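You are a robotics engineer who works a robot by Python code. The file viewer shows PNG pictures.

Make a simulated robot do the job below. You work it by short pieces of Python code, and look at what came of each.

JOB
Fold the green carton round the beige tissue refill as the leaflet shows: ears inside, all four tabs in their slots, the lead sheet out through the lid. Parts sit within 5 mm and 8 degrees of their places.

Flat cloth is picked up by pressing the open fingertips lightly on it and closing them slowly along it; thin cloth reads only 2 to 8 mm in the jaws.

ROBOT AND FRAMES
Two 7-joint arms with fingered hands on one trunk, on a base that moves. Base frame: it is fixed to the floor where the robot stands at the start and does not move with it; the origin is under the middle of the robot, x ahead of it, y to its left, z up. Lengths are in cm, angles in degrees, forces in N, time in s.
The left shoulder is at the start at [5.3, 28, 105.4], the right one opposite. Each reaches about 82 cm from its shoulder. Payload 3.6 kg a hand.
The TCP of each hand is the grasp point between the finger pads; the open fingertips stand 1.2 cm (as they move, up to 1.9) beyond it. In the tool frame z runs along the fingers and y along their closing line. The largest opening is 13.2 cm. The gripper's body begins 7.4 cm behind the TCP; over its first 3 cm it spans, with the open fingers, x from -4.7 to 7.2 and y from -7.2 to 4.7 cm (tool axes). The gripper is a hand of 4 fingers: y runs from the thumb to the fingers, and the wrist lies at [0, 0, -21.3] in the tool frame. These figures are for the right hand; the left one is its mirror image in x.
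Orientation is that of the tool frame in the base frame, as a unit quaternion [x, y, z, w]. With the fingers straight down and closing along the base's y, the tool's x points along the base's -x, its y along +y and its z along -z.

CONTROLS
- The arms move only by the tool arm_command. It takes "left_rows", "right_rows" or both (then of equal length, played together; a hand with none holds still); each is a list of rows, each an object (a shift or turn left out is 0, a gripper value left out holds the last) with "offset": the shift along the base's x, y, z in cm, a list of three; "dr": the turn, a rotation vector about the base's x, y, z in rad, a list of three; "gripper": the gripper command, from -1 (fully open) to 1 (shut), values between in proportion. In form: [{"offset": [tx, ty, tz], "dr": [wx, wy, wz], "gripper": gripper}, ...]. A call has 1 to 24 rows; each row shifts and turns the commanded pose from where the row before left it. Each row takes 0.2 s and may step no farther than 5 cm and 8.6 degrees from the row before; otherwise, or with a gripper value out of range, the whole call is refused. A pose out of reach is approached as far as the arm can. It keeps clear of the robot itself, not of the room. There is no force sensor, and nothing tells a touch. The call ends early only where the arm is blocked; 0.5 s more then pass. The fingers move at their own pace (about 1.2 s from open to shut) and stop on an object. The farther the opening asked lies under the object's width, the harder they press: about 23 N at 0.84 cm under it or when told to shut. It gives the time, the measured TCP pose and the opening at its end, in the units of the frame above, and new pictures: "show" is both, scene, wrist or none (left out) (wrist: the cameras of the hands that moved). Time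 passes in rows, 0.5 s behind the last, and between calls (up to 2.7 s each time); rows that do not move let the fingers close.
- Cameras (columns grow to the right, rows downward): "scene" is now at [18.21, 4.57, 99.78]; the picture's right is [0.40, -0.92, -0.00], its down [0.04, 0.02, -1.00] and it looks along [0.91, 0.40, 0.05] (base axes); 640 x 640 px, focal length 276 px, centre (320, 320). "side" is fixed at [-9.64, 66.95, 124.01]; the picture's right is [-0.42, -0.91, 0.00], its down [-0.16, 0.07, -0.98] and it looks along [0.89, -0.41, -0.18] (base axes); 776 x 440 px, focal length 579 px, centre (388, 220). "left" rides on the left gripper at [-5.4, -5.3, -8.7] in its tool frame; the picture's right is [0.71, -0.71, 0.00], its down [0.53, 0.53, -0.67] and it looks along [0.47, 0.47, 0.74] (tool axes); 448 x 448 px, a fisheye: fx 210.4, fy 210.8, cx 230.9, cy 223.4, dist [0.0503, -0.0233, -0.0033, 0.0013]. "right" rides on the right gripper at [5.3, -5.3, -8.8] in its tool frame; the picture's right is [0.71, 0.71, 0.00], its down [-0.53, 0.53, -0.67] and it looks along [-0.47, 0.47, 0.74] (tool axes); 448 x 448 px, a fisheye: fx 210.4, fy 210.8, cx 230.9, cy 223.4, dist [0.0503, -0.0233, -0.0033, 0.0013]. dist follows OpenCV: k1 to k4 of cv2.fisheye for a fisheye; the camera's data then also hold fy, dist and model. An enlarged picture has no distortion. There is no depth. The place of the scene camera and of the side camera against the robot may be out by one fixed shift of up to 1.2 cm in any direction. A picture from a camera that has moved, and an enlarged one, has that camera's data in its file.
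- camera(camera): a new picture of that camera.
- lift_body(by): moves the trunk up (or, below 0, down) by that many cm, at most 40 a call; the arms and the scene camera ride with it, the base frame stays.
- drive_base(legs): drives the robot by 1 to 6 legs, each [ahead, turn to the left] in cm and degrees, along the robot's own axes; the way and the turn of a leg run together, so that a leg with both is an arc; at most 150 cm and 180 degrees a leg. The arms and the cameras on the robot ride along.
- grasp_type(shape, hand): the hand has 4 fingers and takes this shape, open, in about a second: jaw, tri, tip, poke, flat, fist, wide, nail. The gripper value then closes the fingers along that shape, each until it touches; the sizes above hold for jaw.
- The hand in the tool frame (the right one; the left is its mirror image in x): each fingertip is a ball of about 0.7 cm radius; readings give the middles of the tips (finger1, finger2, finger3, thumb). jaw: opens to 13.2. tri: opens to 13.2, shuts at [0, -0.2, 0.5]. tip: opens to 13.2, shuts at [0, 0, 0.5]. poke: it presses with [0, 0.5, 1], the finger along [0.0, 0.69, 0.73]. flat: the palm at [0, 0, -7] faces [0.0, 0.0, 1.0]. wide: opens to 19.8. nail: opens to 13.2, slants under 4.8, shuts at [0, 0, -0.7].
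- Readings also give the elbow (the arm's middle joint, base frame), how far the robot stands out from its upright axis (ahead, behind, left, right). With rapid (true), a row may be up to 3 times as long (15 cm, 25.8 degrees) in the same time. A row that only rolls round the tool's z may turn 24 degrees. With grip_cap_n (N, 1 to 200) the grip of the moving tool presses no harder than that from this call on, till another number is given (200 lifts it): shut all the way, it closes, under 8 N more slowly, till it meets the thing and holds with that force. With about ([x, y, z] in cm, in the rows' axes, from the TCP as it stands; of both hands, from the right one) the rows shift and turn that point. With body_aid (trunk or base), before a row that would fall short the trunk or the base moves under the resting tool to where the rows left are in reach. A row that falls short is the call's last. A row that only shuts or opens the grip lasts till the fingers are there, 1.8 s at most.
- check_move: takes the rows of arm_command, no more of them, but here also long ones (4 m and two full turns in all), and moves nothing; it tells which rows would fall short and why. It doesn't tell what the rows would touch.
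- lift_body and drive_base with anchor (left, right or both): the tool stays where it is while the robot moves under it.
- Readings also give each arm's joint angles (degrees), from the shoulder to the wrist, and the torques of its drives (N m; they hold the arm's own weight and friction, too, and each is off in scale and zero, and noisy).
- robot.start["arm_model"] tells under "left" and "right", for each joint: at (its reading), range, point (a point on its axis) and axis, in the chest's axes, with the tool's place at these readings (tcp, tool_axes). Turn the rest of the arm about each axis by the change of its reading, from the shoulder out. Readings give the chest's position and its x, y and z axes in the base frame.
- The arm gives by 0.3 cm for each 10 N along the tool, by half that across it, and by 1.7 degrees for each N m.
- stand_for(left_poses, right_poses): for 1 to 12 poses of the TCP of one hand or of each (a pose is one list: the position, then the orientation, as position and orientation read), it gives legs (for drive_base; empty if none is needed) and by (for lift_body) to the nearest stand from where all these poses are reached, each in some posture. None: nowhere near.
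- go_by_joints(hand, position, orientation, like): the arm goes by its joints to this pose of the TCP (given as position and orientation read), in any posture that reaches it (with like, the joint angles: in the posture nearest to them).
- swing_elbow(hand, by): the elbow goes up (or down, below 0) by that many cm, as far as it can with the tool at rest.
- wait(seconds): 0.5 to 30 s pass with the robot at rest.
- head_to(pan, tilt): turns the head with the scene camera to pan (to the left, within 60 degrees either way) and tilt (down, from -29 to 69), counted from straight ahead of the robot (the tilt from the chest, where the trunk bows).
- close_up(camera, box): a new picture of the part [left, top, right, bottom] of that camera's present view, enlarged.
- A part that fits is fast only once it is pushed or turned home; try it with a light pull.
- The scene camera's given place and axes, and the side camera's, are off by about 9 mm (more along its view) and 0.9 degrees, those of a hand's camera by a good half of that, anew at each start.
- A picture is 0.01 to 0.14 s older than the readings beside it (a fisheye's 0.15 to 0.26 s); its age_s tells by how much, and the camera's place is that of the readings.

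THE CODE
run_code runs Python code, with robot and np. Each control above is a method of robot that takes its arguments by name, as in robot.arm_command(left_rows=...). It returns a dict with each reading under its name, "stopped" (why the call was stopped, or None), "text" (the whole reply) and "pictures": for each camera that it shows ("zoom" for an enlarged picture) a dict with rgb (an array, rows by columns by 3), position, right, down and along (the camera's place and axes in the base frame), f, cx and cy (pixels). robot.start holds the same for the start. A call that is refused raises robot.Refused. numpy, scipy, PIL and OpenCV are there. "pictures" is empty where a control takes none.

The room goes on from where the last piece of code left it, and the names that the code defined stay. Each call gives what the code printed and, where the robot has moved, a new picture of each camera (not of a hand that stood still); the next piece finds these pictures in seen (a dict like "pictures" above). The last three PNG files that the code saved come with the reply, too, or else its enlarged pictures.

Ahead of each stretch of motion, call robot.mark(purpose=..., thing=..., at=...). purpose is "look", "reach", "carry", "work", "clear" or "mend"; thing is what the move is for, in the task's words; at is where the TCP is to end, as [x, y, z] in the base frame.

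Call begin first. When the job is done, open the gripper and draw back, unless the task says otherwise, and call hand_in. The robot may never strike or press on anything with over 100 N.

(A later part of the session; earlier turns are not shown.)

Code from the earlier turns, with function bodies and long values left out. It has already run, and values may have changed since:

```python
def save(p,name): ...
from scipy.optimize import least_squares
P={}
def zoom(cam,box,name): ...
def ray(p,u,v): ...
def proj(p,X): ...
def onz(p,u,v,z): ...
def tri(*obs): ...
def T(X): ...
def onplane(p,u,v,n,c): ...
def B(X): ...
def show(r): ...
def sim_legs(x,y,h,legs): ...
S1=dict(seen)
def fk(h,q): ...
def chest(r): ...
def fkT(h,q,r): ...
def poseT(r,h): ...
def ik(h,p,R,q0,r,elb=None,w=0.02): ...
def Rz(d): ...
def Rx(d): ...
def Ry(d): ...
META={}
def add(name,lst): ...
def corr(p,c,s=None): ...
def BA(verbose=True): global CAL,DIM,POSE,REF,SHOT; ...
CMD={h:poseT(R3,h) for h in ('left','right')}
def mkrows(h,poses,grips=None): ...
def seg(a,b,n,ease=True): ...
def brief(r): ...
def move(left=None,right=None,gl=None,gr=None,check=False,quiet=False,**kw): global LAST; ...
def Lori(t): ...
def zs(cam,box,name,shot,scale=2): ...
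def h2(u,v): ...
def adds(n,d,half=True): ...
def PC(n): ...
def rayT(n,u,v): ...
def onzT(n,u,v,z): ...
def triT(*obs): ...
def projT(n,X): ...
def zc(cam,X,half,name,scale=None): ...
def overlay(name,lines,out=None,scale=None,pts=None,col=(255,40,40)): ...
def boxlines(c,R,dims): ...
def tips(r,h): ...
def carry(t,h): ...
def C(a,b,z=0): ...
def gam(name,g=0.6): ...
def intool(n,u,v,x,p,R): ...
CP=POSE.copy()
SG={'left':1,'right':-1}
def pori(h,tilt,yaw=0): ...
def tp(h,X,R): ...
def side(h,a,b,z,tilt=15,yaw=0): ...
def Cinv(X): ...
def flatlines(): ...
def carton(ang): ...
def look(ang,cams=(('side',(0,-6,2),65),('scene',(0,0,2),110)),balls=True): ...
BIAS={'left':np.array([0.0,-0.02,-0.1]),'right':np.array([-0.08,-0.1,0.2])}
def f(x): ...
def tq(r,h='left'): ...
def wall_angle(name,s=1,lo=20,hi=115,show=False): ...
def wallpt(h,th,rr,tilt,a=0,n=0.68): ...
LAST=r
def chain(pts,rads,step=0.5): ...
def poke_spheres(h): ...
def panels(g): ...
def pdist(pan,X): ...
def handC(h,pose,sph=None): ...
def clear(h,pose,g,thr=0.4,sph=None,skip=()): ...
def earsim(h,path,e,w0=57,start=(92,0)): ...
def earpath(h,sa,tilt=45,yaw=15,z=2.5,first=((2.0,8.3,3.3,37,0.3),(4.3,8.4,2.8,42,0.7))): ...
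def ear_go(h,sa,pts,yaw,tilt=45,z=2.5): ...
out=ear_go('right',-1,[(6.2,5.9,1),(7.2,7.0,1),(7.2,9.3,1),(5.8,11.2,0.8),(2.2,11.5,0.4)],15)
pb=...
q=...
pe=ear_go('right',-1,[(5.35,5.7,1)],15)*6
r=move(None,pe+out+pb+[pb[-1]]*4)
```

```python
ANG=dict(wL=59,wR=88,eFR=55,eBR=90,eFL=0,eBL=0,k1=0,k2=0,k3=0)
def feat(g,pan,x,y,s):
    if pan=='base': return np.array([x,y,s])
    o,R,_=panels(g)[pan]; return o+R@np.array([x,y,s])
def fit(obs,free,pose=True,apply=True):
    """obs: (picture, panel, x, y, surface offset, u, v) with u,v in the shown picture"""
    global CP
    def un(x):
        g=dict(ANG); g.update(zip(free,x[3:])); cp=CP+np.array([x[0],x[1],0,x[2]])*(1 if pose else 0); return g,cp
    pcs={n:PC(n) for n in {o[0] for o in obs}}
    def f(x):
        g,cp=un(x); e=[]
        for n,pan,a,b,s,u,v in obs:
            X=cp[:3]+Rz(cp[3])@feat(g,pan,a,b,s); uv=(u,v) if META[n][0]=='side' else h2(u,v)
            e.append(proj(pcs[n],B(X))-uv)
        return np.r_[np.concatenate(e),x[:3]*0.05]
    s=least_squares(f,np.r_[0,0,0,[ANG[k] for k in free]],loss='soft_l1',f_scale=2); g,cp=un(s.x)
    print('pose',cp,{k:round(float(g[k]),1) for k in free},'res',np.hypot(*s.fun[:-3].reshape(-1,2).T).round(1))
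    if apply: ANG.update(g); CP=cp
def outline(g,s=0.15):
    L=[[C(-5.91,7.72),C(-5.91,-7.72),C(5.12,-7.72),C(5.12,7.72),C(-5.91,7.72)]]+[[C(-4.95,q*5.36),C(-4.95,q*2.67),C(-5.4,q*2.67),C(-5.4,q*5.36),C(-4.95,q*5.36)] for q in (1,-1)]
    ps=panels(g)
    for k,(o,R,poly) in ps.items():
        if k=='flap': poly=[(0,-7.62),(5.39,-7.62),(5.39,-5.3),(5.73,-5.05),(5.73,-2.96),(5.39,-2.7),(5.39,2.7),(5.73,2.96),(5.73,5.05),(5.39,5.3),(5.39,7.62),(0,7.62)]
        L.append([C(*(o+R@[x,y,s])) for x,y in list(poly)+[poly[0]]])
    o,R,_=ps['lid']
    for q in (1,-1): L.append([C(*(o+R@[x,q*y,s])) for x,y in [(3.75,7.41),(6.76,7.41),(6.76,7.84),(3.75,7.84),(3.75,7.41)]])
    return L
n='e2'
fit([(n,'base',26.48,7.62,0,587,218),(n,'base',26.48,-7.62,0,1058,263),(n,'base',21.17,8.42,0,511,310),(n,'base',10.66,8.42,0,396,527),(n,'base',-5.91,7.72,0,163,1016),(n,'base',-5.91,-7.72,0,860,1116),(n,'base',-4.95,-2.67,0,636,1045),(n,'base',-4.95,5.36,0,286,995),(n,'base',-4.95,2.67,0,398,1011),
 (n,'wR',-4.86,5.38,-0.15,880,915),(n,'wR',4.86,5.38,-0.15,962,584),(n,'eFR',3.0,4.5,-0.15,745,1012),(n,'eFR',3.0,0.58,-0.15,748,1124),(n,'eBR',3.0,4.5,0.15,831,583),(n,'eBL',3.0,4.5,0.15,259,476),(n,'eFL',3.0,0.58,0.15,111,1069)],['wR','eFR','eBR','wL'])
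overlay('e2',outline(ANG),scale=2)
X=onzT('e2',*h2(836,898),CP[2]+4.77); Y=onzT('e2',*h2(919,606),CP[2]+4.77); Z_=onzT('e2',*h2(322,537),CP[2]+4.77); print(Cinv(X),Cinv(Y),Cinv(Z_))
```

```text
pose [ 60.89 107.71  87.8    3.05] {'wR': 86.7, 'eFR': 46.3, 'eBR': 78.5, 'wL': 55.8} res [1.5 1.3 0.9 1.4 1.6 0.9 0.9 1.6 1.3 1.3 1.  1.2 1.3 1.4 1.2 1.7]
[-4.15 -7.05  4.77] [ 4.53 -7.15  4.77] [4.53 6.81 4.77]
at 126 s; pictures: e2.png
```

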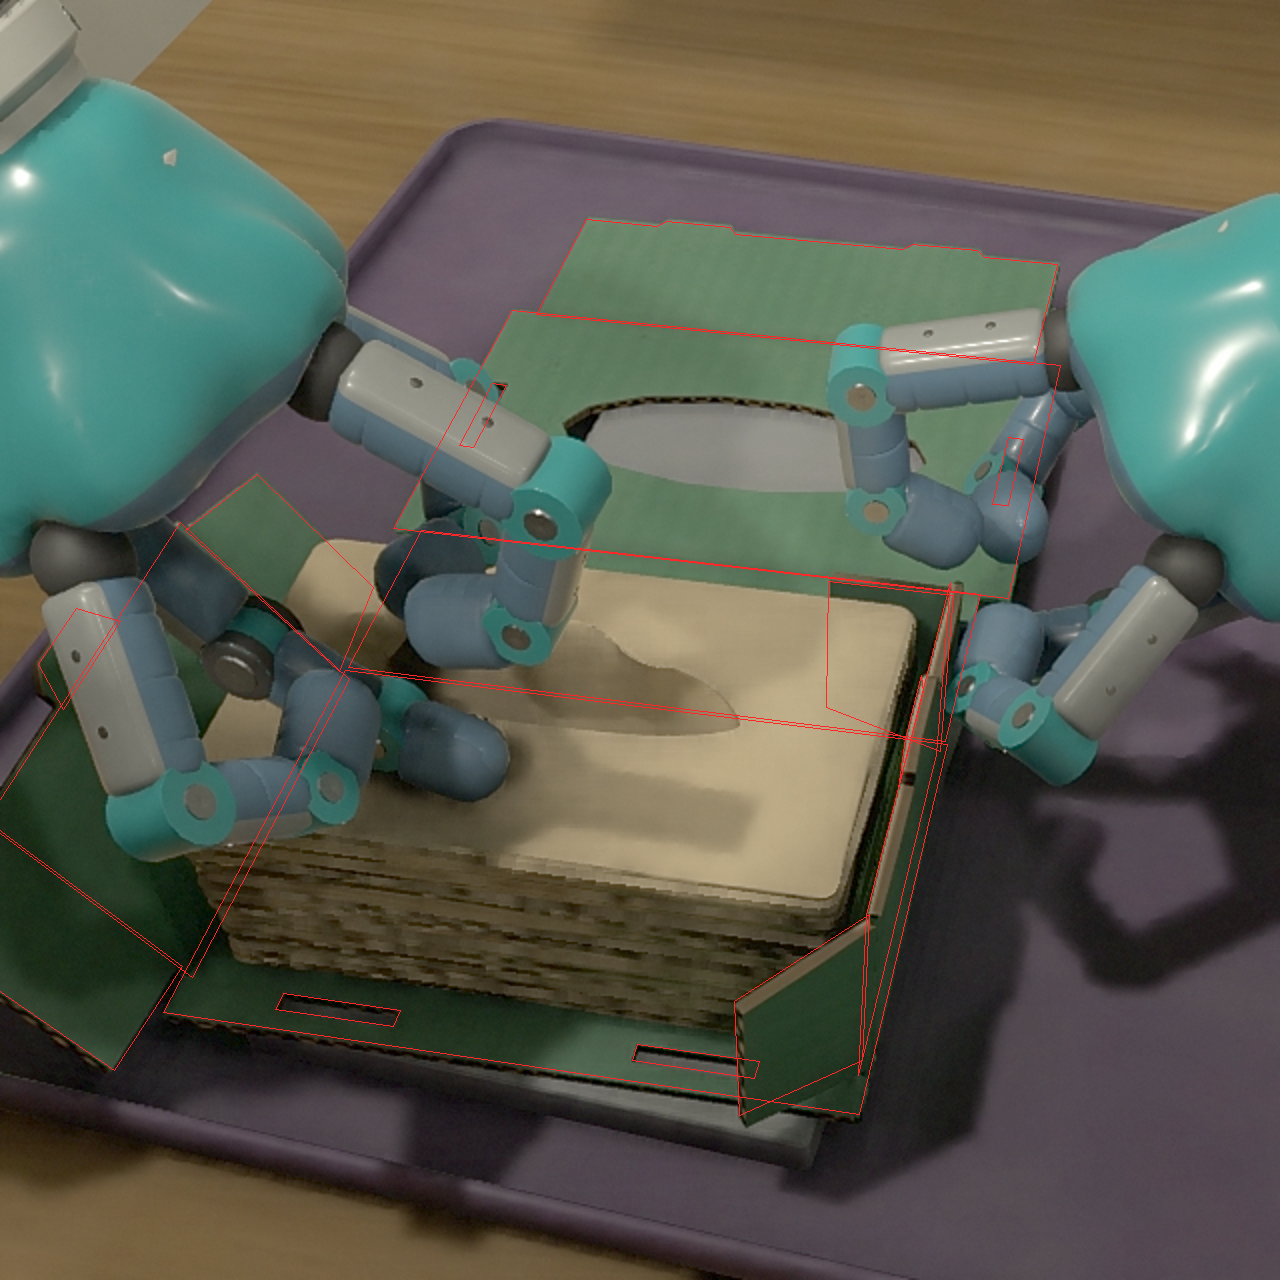

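```python
BIAS['right']=np.array([0.15,-0.2,0.22])
p,R=CMD['left']; hl=[(p+[0,0,-0.15],R)]
pe=ear_go('right',1,[(5.7,5.5,1),(5.35,5.45,1)],8); pe+=[pe[-1]]*7
print(clear('right',pe[-1],dict(wR=97,eBR=100)))
r=move(hl,pe); tq(r,'right')
zc('scene',C(2,-4,2),60,'a'); gam('a'); overlay('a',outline(dict(ANG,wR=95,eBR=100)),scale=2)
```

```text
{'sx+-wR': -0.15, 'top-wR': 0.24, 'thumb-wR': -0.02, 'sx+-eBR': 0.38, 'top-eBR': 0.37, 'thumb-eBR': -0.18, 'sx+-refill': 0.18, 'thumb-refill': 0.24}
t 127.4 stopped None chest z 134.79
left [ 58.53 108.43  93.87] err [ 0.05 -0.13  0.39] [-0.12  0.12 -0.03] w 0.0 elbow [ 40.27 140.09 120.44] j [40.9, 48.9, -63.9, 98.1, -98.3, 54.5, 133.0]
right [ 66.78 101.91  90.78] err [ 0.33 -0.42  0.42] [ 0.19 -0.32 -0.02] w 0.0 elbow [ 48.86  71.93 119.39] j [59.8, -0.2, -72.0, 27.8, 117.8, -50.6, -88.2]
  t 127.4 right tip [ 5.57 -5.81  2.66] torques [11.03, -4.87, 3.75, 2.53, 1.47, -0.6, 0.11]
at 127 s; pictures: scene, right, side, a.png
```

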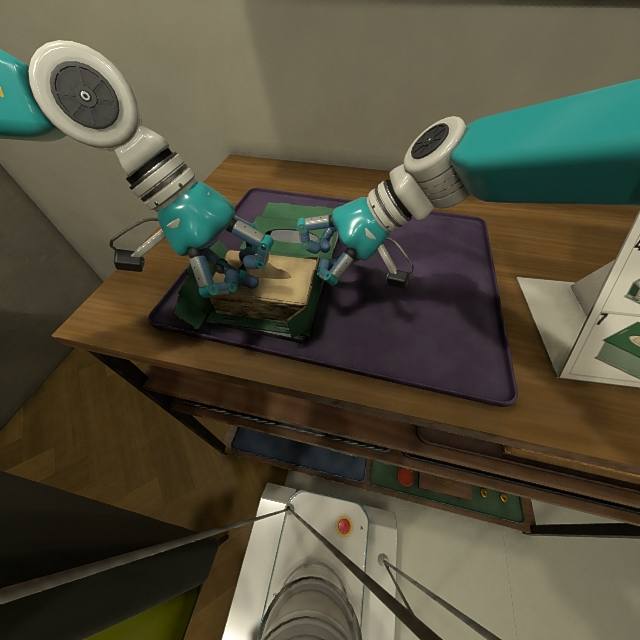

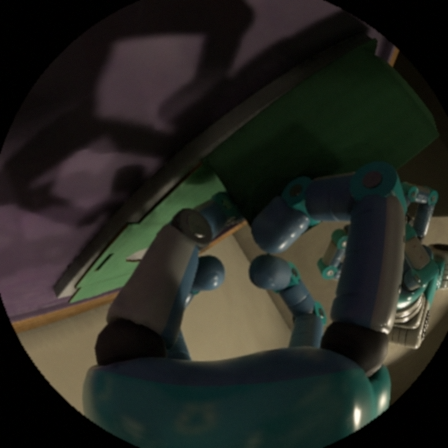

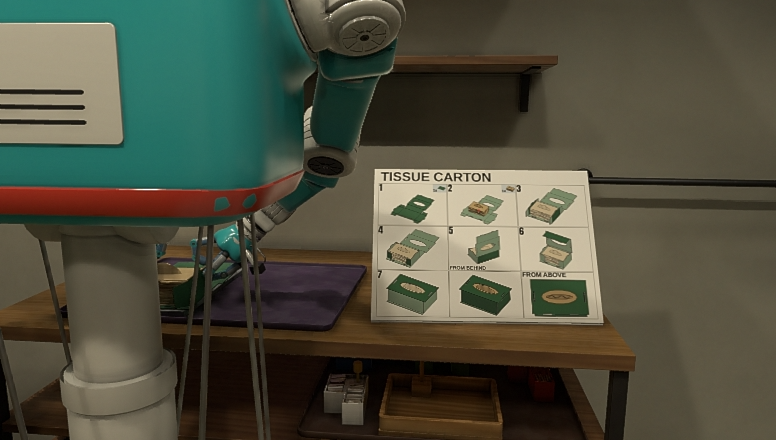

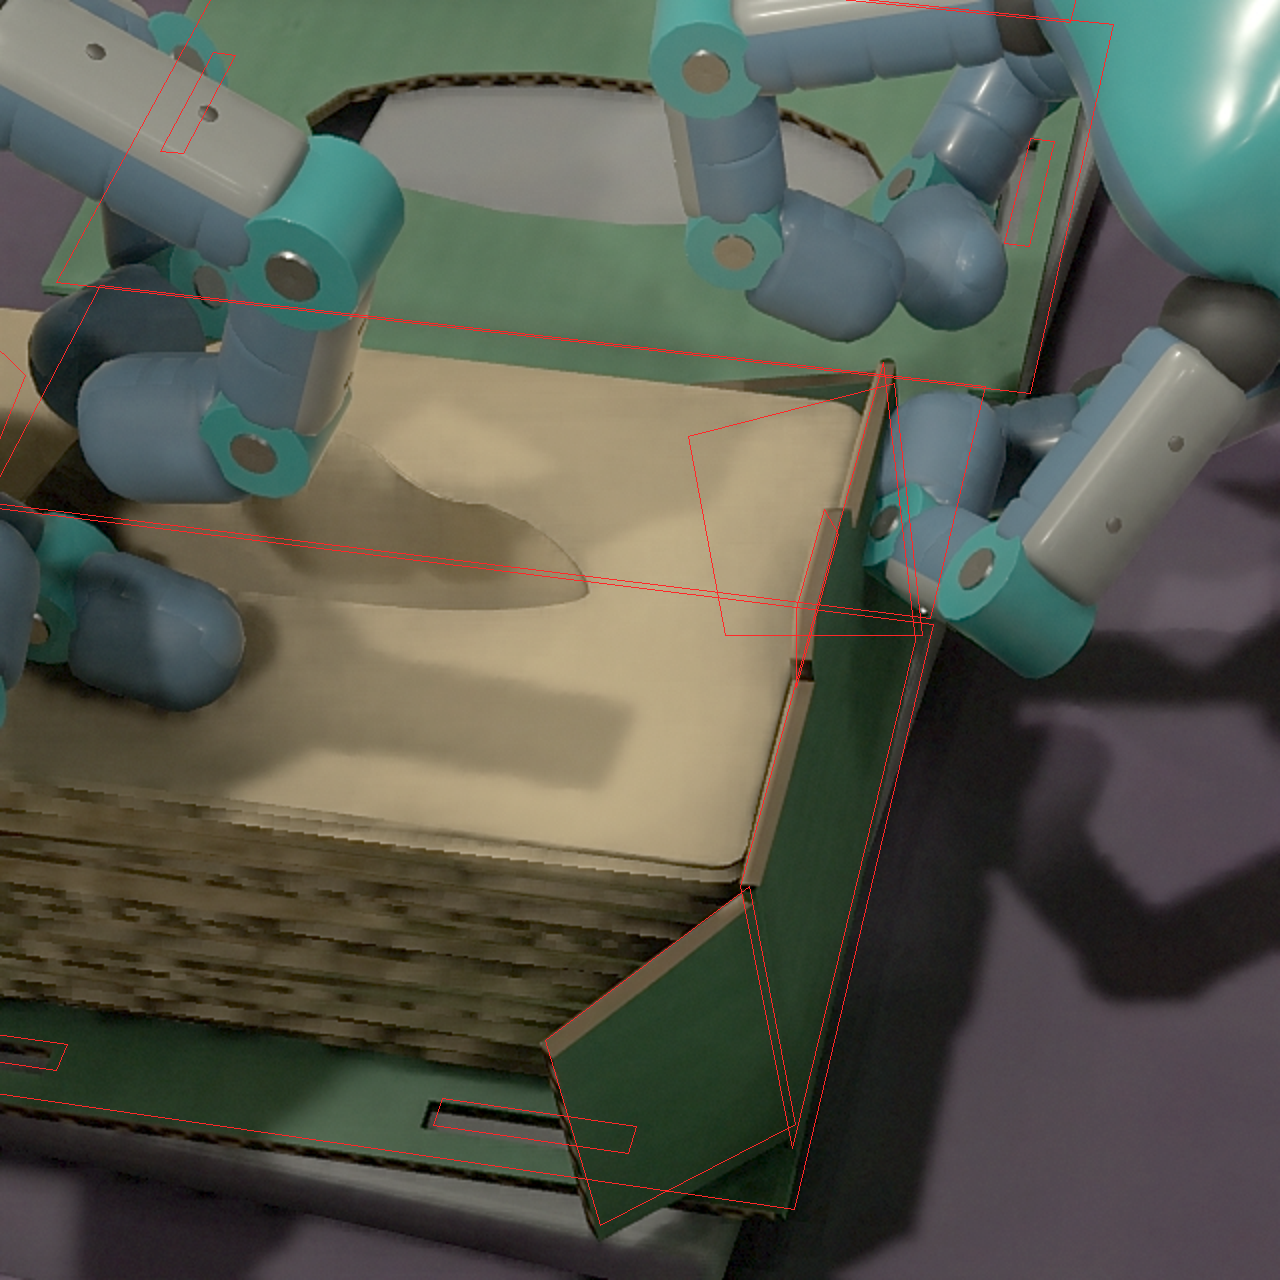

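```python
CP[1]+=0.15; ANG.update(wR=57,eBR=49)
BIAS['right']=np.array([0.05,-0.12,0.2]); BIAS['left']=np.array([-0.03,-0.05,-0.03])
pr=ear_go('right',1,[(6.1,5.9,1),(7.1,7.1,1)],8)+[side('right',*x) for x in [(7.1,9.4,3.0,45,6),(6.0,10.9,5.2,43,4),(3.6,9.8,8.0,40,2),(0.8,6.8,8.4,36,0),(-1.6,3.6,7.8,32,0),(-2.5,1.5,6.8,30,0),(-2.6,0.9,6.0,30,0),(-2.6,0.9,5.5,30,0),(-2.6,0.9,5.25,30,0)]]
pl=[CMD['left']]*2+[side('left',*x) for x in [(-2.6,1.0,6.2,30,0),(-2.8,2.8,7.3,31,1),(-3.3,6.2,7.9,34,3),(-4.0,9.6,7.6,37,6),(-4.8,12.0,6.0,40,9),(-5.6,12.2,4.0,43,12),(-6.1,11.4,2.8,45,14),(-6.3,10.9,2.5,45,15)]]
for i,(a_,b_) in enumerate(zip(pl,pr)):
    XL,rL,_=handC('left',a_); XR,rR,_=handC('right',b_); d=(np.linalg.norm(XL[:,None]-XR[None],axis=2)-rL[:,None]-rR[None]).min()
    print(i,round(d,1),clear('left',a_,ANG),clear('right',b_,ANG))
def backrest_gap(pts):
    X=np.concatenate([np.linspace(pts[1],pts[3],20),np.linspace(pts[3],pts[5],20)]); lo=np.array([17,118.5,0]); hi=np.array([26.8,250,116.5])
    return np.linalg.norm(np.maximum(np.maximum(lo-X,X-hi),0),axis=1).min()
def predict(h,path,q=None,elb=None,every=1):
    q=np.array(LAST[h+'_joint angles']) if q is None else q
    if elb: q,_,_,_=ik(h,CMD[h][0],CMD[h][1],q,LAST,elb)
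    for i,p_ in enumerate(path):
        q,e,ea,pts=ik(h,p_[0],p_[1],q,LAST)
        if i%every==0 or i==len(path)-1: print(i,q.round(0),'elbow',pts[3],'err',round(e,2),'gap',round(backrest_gap(pts),1))
    return q
print('now',backrest_gap(fkT('left',LAST['left_joint angles'],LAST)[2]))
print(pl[-1][1][:,2])
predict('left',pl,every=3); predict('left',pl,elb=130,every=3)
```

```text
0 6.2 {'thumb-refill': -0.46} {'sx+-tabR': 0.24, 'thumb-eBR': -0.85}
1 7.6 {'thumb-refill': -0.46} {'sx+-wR': -0.27, 'sx+-tabR': 0.18, 'sx+-eBR': -0.73, 'top-eBR': 0.33, 'thumb-eBR': -0.27}
2 10.5 {} {}
3 11.7 {} {}
4 12.4 {} {}
5 11.8 {} {}
6 10.5 {} {}
7 8.9 {} {}
8 8.1 {} {'thumb-refill': 0.27}
9 7.7 {} {'thumb-refill': -0.23}
now 11.458031832335804
[ 0.22 -0.67 -0.71]
0 [ 41.  49. -64.  98. -99.  54. 133.] elbow [ 40.23 139.93 120.08] err 0.0 gap 11.3
3 [ 38.  55. -62. 104. -99.  53. 138.] elbow [ 38.35 142.43 121.47] err 0.0 gap 11.2
6 [ 22.  66. -52. 102. -80.  42. 116.] elbow [ 30.22 147.23 122.63] err 0.0 gap 7.0
9 [ 15.  63. -51. 100. -79.  34. 113.] elbow [ 27.79 146.49 119.81] err 0.0 gap 3.3
0 [  67.   52. -102.   98.  -78.   28.  132.] elbow [ 46.63 138.32 129.98] err 0.0 gap 17.9
3 [  68.   58. -103.  104.  -81.   26.  138.] elbow [ 44.99 140.77 131.95] err 0.0 gap 18.5
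6 [ 46.  73. -86. 103. -58.  25. 105.] elbow [ 35.55 147.3  129.33] err 0.0 gap 15.1
9 [ 35.  69. -81. 101. -53.  18.  97.] elbow [ 33.32 147.18 125.36] err 0.0 gap 10.6
at 127 s; pictures: none, as the robot has not moved
```

```python
robot.mark(purpose='reach',thing="carton's front left ear",at=list(B(pl[-1][0])))
r=robot.swing_elbow(hand='left',by=12); LAST=r; brief(r)
predict('left',pl,every=3)
move(pl,pr,check=True)
```

```text
t 129.1 stopped None chest z 134.83
left [ 58.54 108.41  93.9 ] err [ 0.06 -0.14  0.42] [-0.22  0.06 -0.13] w 0.0 elbow [ 48.09 137.05 132.39] j [73.7, 50.2, -110.9, 98.2, -69.9, 22.7, 127.8]
right [ 66.75 101.93  90.77] err [ 0.3  -0.41  0.41] [ 0.16 -0.22  0.03] w 0.0 elbow [ 48.78  72.18 119.75] j [60.4, -0.2, -74.7, 27.5, 121.0, -49.9, -88.8]
0 [  73.   50. -111.   98.  -70.   22.  128.] elbow [ 48.   136.97 132.1 ] err 0.0 gap 18.8
3 [  76.   56. -114.  104.  -72.   19.  133.] elbow [ 46.67 139.18 134.41] err 0.0 gap 19.5
6 [ 50.  73. -93. 103. -52.  22. 100.] elbow [ 36.53 147.02 130.36] err 0.0 gap 16.3
9 [ 38.  69. -85. 101. -47.  16.  92.] elbow [ 34.12 147.07 126.06] err 0.0 gap 11.6
right hand would fall short: row 2 (row 2: the arm is stretched; short by 0.7 cm and 0.0 degrees; another posture of the arm reaches the last pose; with body_aid the robot looks for a place from which the rows are in reach)
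left fingertips at the last pose, as now bent (base frame): [[104.6, 78.2, 92.5], [106.2, 76.5, 93.9], [108.3, 77.4, 92.5], [106.0, 75.6, 90.2]]
right fingertips at the last pose, as now bent (base frame): [[101.4, 62.7, 95.8], [104.0, 63.4, 96.8], [105.0, 60.9, 95.8], [103.9, 63.3, 93.0]]
at 129 s; pictures: scene, side
```

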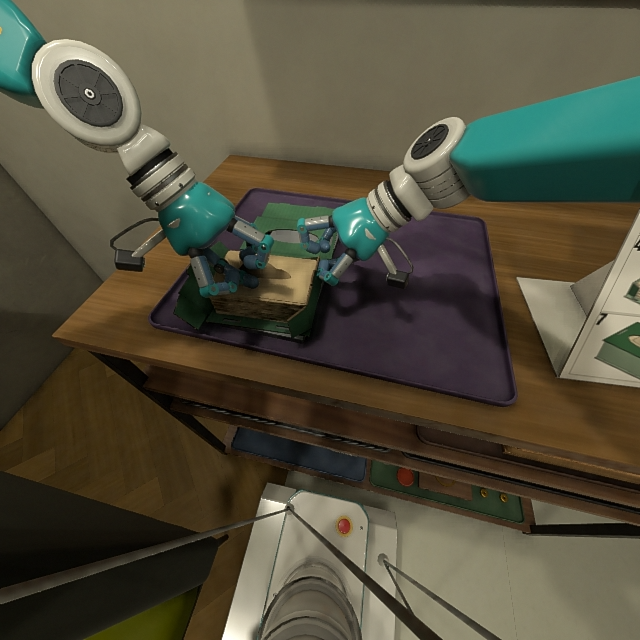

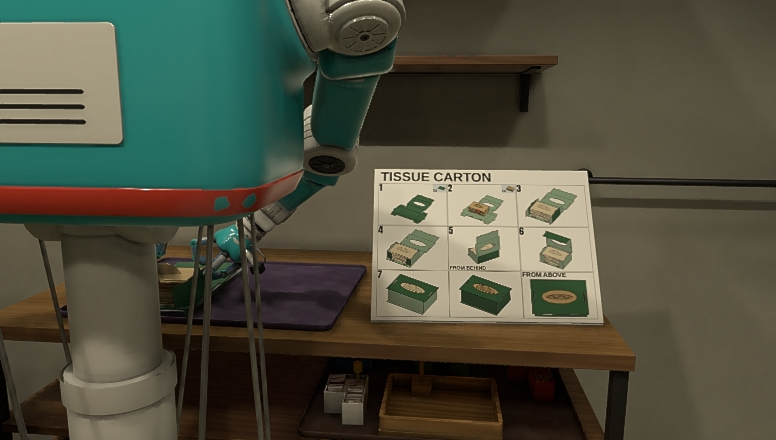

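```python
pr=[side('right',*x) for x in [(5.9,6.1,2.5,45,5),(6.6,7.5,2.6,45,2),(6.7,9.6,3.1,45,0),(5.8,11.0,5.2,43,0),(3.6,9.8,8.0,40,0),(0.8,6.8,8.4,36,0),(-1.6,3.6,7.8,32,0),(-2.5,1.5,6.8,30,0),(-2.6,0.9,6.0,30,0),(-2.6,0.9,5.5,30,0),(-2.6,0.9,5.25,30,0)]]
txt=robot.check_move(left_rows=mkrows('left',pl+[pl[-1]]),right_rows=mkrows('right',pr))['text']; print(txt.splitlines()[0])
if txt.startswith('every'):
    r=move(pl,pr); tq(r); tq(r,'right')
    zc('scene',C(3,3,1),95,'e3'); gam('e3'); overlay('e3',outline(ANG),scale=2)
```

```text
every row is in reach
t 131.7 stopped None chest z 134.97
left [ 53.93 118.89  90.57] err [ 0.02  0.03 -0.04] [-0.25  0.1  -0.19] w 0.0 elbow [ 34.05 146.59 126.13] j [37.9, 69.0, -85.6, 100.6, -45.8, 16.4, 90.9]
right [ 58.19 106.32  93.53] err [-0.12 -0.29  0.3 ] [0.08 0.26 0.18] w 0.0 elbow [ 52.69  71.7  127.31] j [78.0, 4.8, -103.3, 66.8, 98.0, -29.6, -20.2]
  t 131.7 left tip [-6.36 11.02  2.39] torques [8.48, 7.28, 3.39, 1.74, 0.08, 0.04, 0.09]
  t 131.7 right tip [-2.74 -1.1   5.51] torques [10.17, 1.3, 5.43, 0.01, -0.01, 0.02, 0.04]
at 132 s; pictures: scene, right, left, side, e3.png
```

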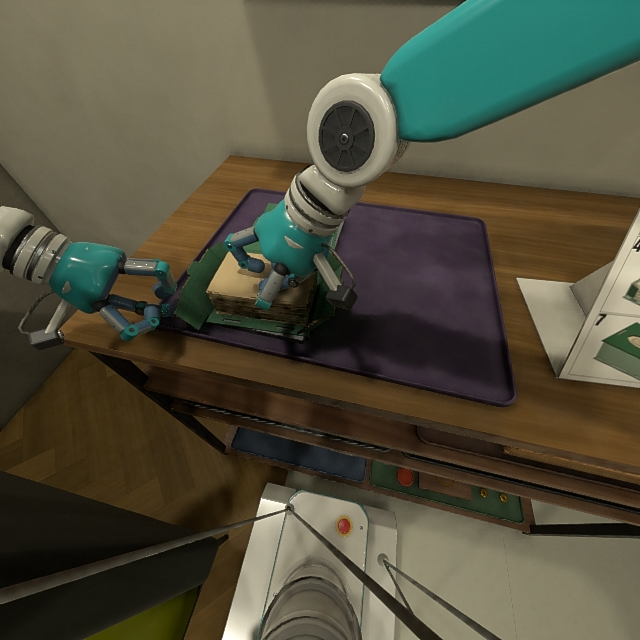

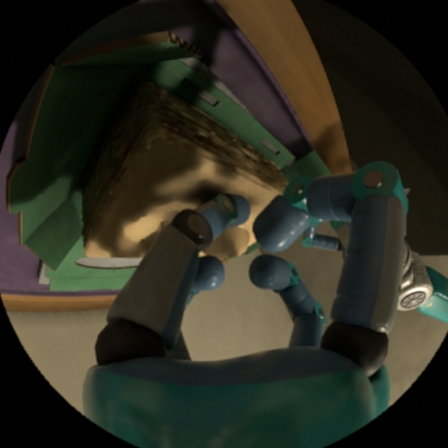

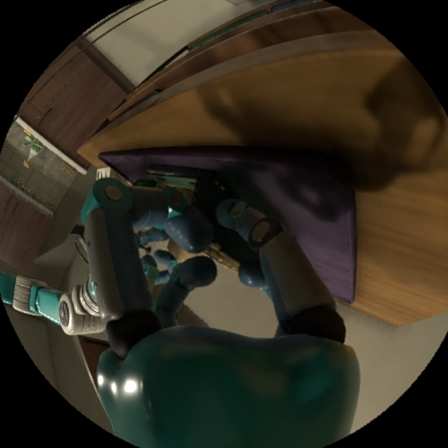

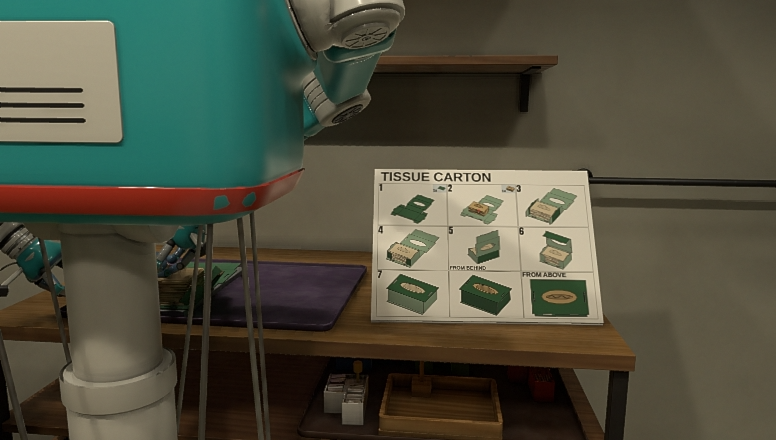

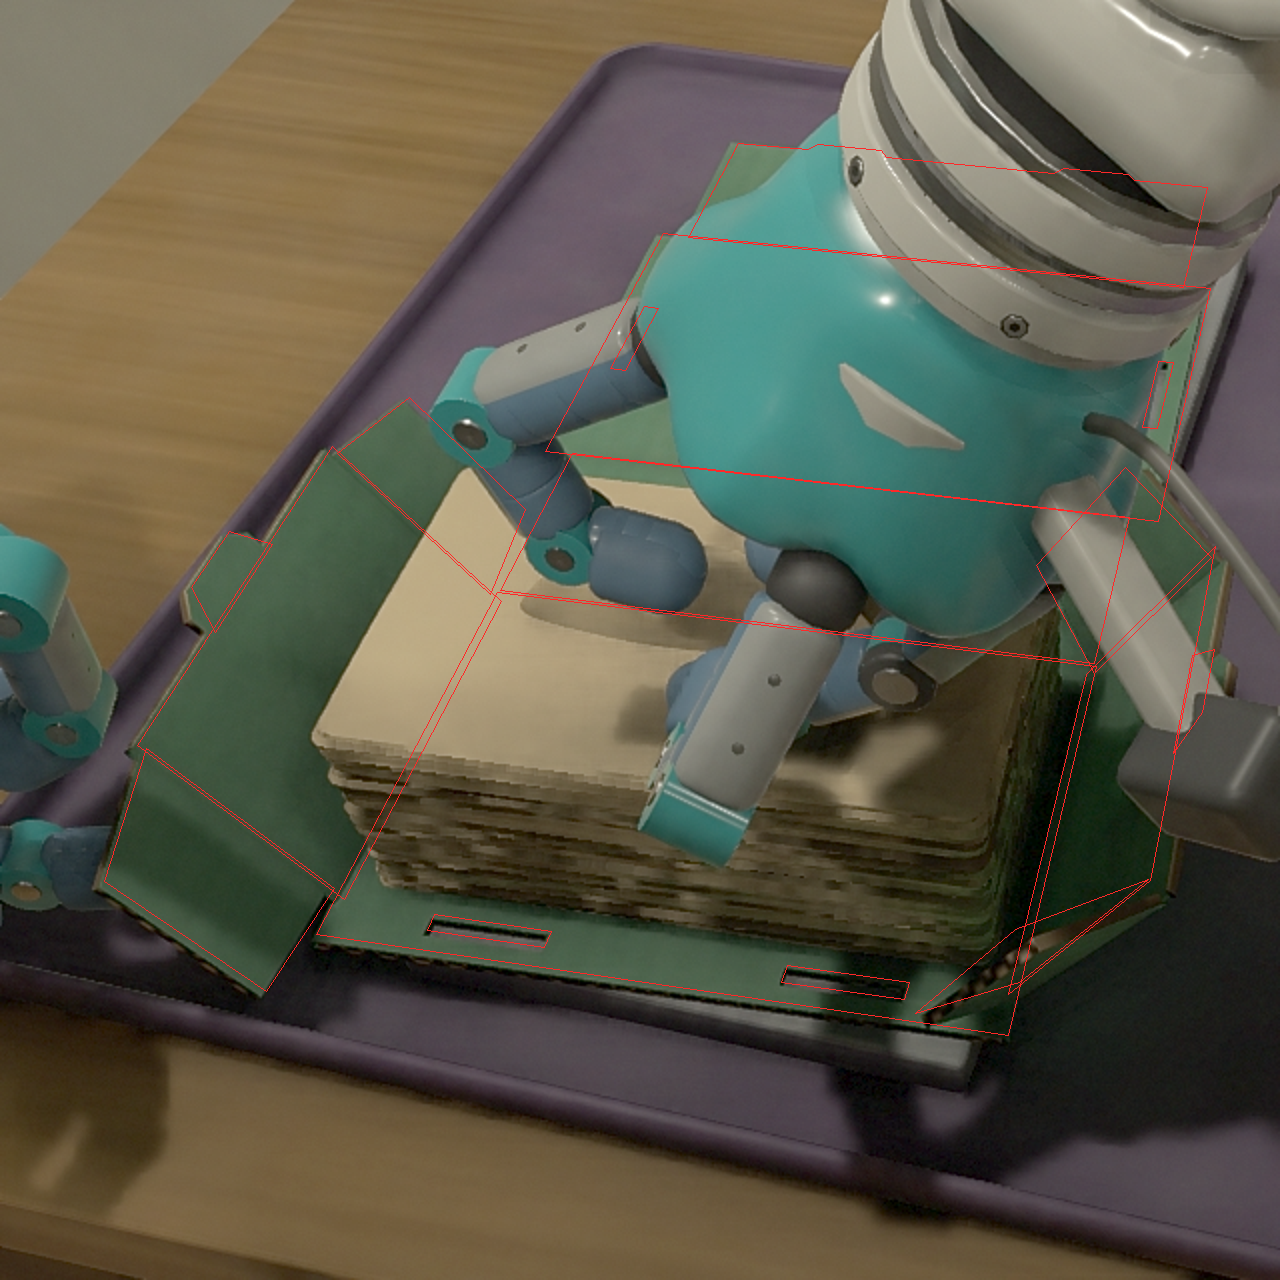

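```python
CP[0]-=0.08; CP[1]+=0.05; ANG.update(wR=54,wL=56)
pf=ear_go('left',-1,[(6.4,9.4,1),(6.6,8.3,1),(6.9,7.3,1),(6.8,6.4,1),(6.2,5.8,1),(5.6,5.6,1),(5.3,5.55,1)],15)
earsim('left',pf,'eF',w0=58,start=(57,0))
p,R=CMD['right']; hr=[(p+[0,0,-0.22],R)]
robot.mark(purpose='work',thing="carton's front left ear",at=list(B(pf[-1][0])))
r=move([CMD['left']]+pf+[pf[-1]]*7,hr); tq(r); tq(r,'right')
zc('scene',C(-1,3,2),75,'a'); gam('a'); overlay('a',outline(dict(ANG,wL=95,eFL=100)),scale=2)
zc('right',C(-5,6,2),70,'b'); gam('b'); overlay('b',outline(dict(ANG,wL=95,eFL=100)))
```

```text
[-6.4  9.4  2.5] wall,ear [65.  7.] {'thumb-eFL': -0.0}
[-6.6  8.3  2.5] wall,ear [76. 23.] {'thumb-eFL': -0.0}
[-6.9  7.3  2.5] wall,ear [74. 45.] {'sx+-wL': 0.07, 'sx+-eFL': 0.12, 'thumb-eFL': -0.0}
[-6.8  6.4  2.5] wall,ear [84. 55.] {'sx+-wL': 0.0, 'sx+-eFL': 0.1, 'thumb-eFL': -0.0}
[-6.2  5.8  2.5] wall,ear [92. 74.] {'sx+-wL': -0.0, 'sx+-eFL': 0.1, 'thumb-eFL': -0.0}
[-5.6  5.6  2.5] wall,ear [94. 95.] {'sx+-wL': -0.0, 'sx+-eFL': 0.18, 'thumb-eFL': -0.0}
[-5.3   5.55  2.5 ] wall,ear [ 95. 108.] {'sx+-wL': -0.0, 'thumb-wL': 0.07, 'thumb-eFL': -0.01, 'thumb-refill': 0.22}
t 134.9 stopped None chest z 134.92
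left [ 54.86 113.53  90.61] err [-0.26 -0.1  -0.  ] [-0.13  0.1  -0.3 ] w 0.0 elbow [ 39.15 144.59 126.49] j [49.4, 62.7, -98.5, 102.3, -48.1, 7.1, 100.1]
right [ 58.31 106.61  93.81] err [ 0.  -0.   0.8] [0.47 0.11 0.25] w 0.0 elbow [ 52.69  71.7  127.31] j [77.8, 4.7, -103.0, 66.6, 98.1, -29.5, -20.6]
  t 134.9 left tip [-5.64  5.56  2.43] torques [10.91, 5.63, 4.37, 1.66, 0.07, -0.56, 0.1]
  t 134.9 right tip [-2.61 -0.79  5.69] torques [7.85, 2.75, 1.3, -0.04, -0.26, -0.78, 0.07]
at 135 s; pictures: scene, left, side, a.png, b.png
```

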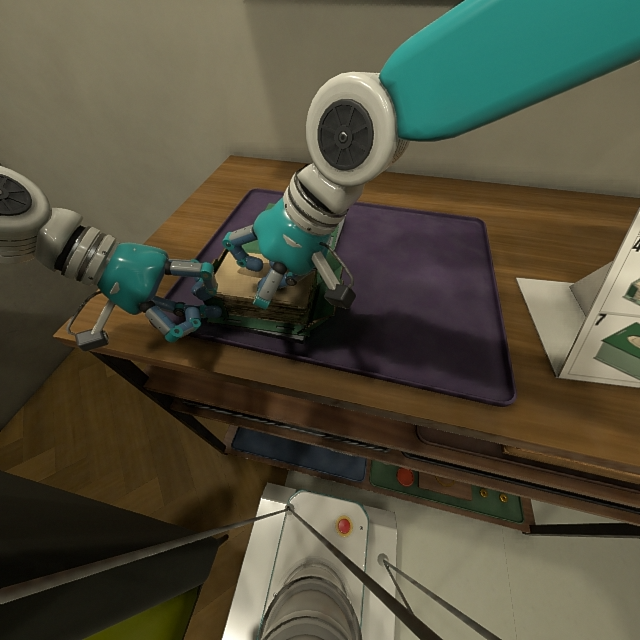

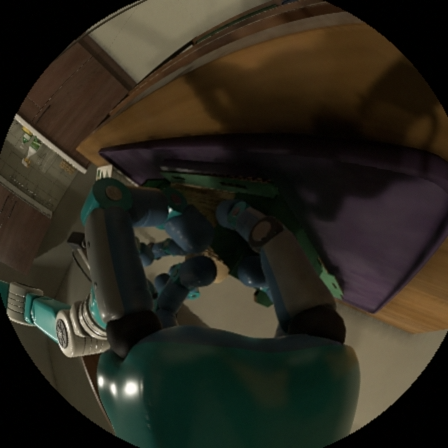

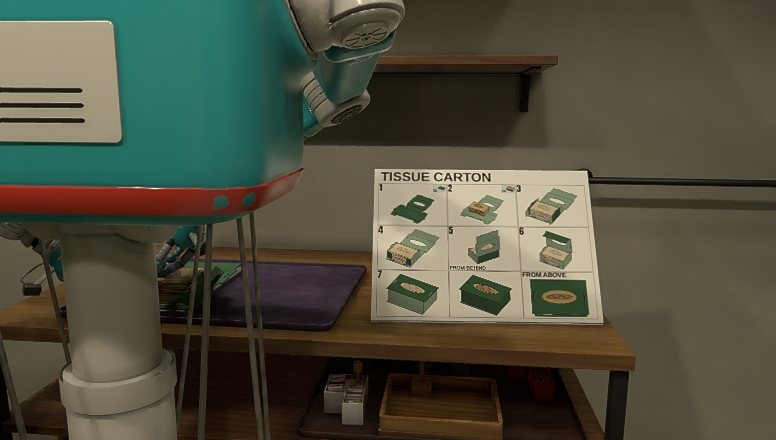

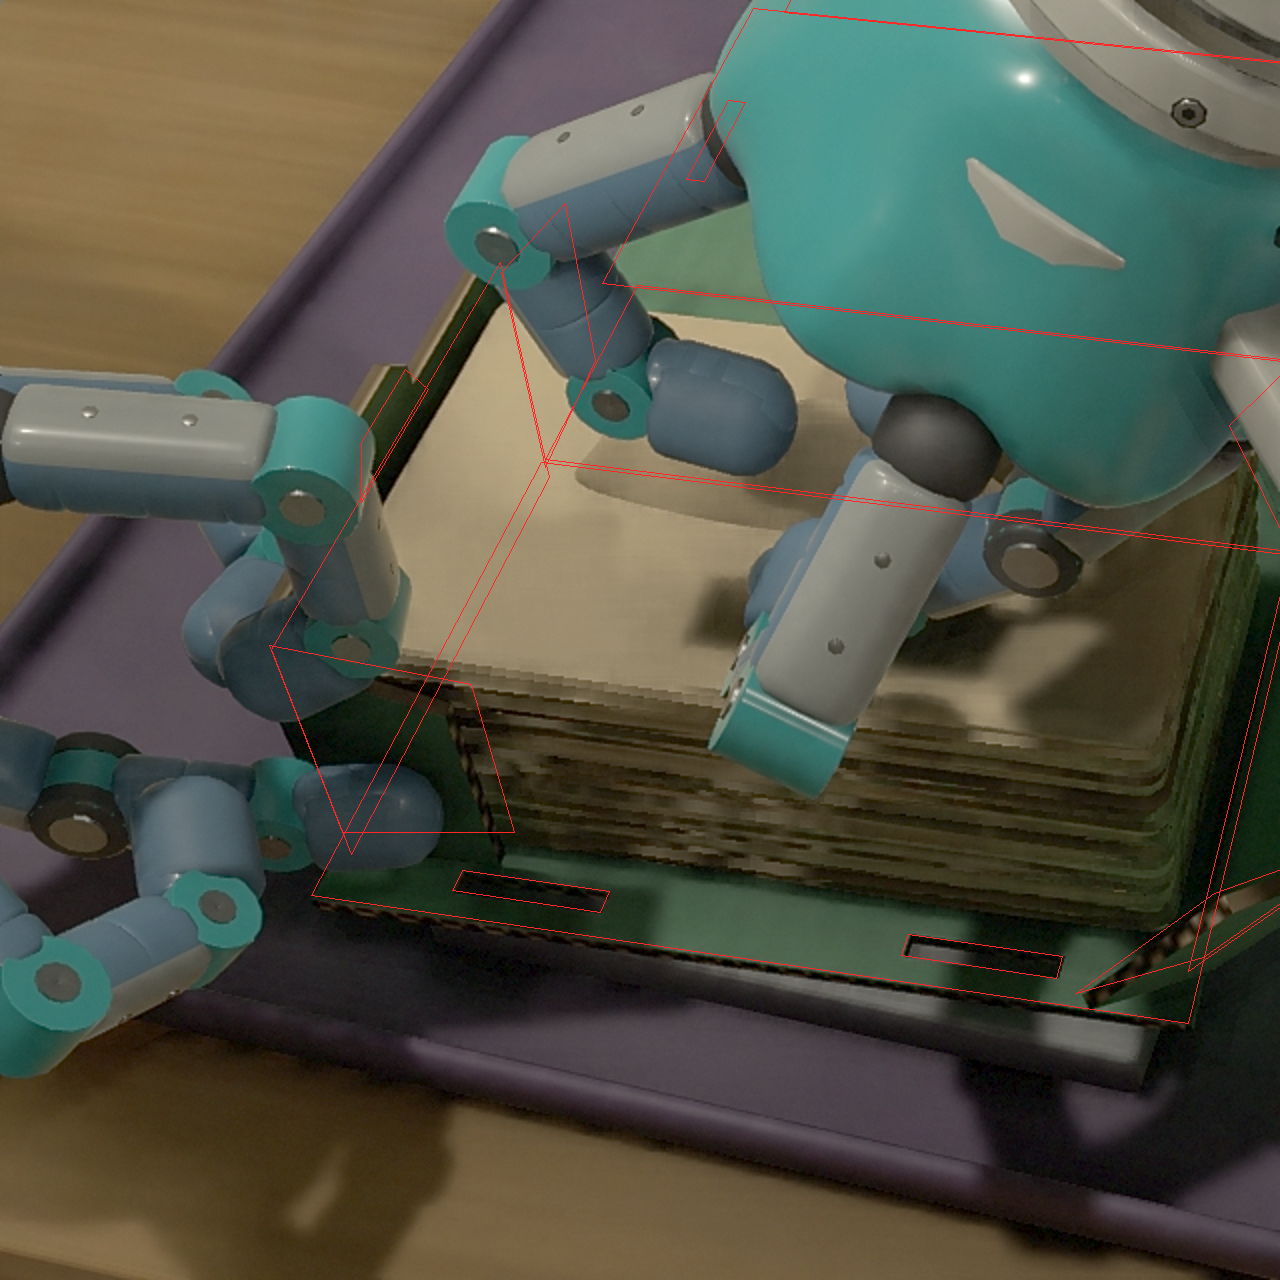

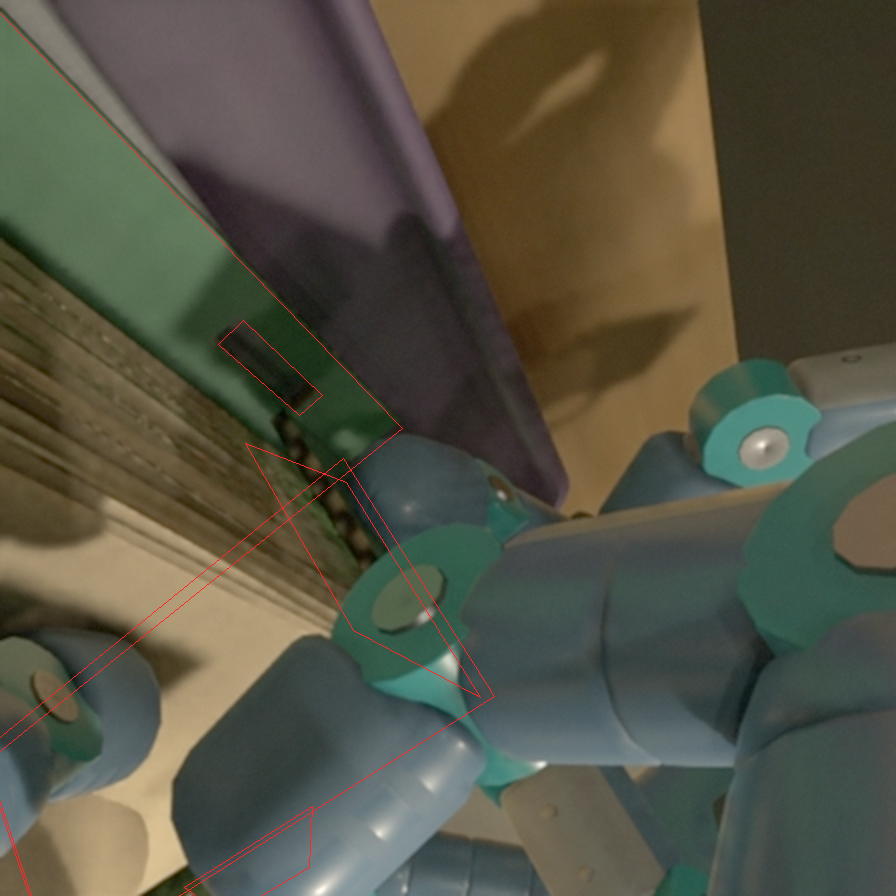

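```python
out=ear_go('left',-1,[(6.2,5.9,1),(7.2,7.0,1),(7.2,9.3,1),(5.8,11.2,0.8),(2.2,11.5,0.35)],15)
pb=ear_go('left',1,[(1.8,11.3,0.05),(5.2,10.6,0.6),(6.4,9.4,0.9),(6.6,8.3,1),(6.9,7.3,1),(6.8,6.4,1),(6.2,5.85,1),(5.6,5.65,1),(5.35,5.6,1)],13)
predict('left',out+pb,every=2)
path=out+pb+[pb[-1]]*7
txt=robot.check_move(left_rows=mkrows('left',path))['text']; print(txt.splitlines()[0])
if txt.startswith('every'):
    robot.mark(purpose='work',thing="carton's rear left ear",at=list(B(pb[-1][0])))
    r=move(path,None); tq(r); tq(r,'right')
    zc('scene',C(1,3,2),80,'a'); gam('a'); overlay('a',outline(dict(ANG,wL=93,eFL=52,eBL=95)),scale=2)
    zc('left',C(5,6,2),80,'b'); gam('b'); overlay('b',outline(dict(ANG,wL=93,eFL=52,eBL=95)))
```

```text
0 [ 49.  64. -98. 103. -48.   7. 100.] elbow [ 38.39 144.78 126.64] err 0.0 gap 14.4
2 [ 41.  68. -91. 103. -47.  12.  93.] elbow [ 35.05 146.68 126.47] err 0.0 gap 12.3
4 [ 42.  63. -82.  86. -42.  33.  82.] elbow [ 36.86 145.07 124.92] err 0.0 gap 12.7
6 [ 50.  47. -80.  54. -40.  59.  70.] elbow [ 43.43 138.06 122.38] err 0.0 gap 13.7
8 [ 53.  39. -81.  44. -41.  65.  67.] elbow [ 45.67 134.34 121.67] err 0.0 gap 14.1
10 [ 54.  38. -81.  44. -41.  64.  68.] elbow [ 46.07 133.59 121.6 ] err 0.0 gap 14.2
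12 [ 53.  40. -82.  51. -42.  60.  71.] elbow [ 45.51 134.81 121.9 ] err 0.0 gap 14.1
13 [ 53.  41. -82.  52. -42.  59.  71.] elbow [ 45.39 135.06 121.96] err 0.0 gap 14.1
every row is in reach
t 139.4 stopped None chest z 135.01
left [ 66.25 114.08  90.6 ] err [ 0.29 -0.18 -0.01] [-0.06  0.06 -0.2 ] w 0.0 elbow [ 45.53 134.99 121.9 ] j [52.6, 40.6, -80.5, 52.6, -43.9, 59.8, 72.1]
right [ 58.31 106.61  93.84] err [ 0.   -0.    0.83] [0.58 0.26 0.26] w 0.0 elbow [ 52.69  71.7  127.31] j [77.9, 4.7, -102.9, 66.6, 98.1, -29.5, -20.5]
  t 139.4 left tip [5.59 5.54 2.42] torques [12.78, 4.18, 2.92, 1.67, 0.52, 0.66, 0.11]
  t 139.4 right tip [-2.63 -0.91  5.63] torques [7.74, 3.19, 0.52, -0.75, -0.49, -0.95, 0.1]
at 139 s; pictures: scene, left, side, a.png, b.png
```

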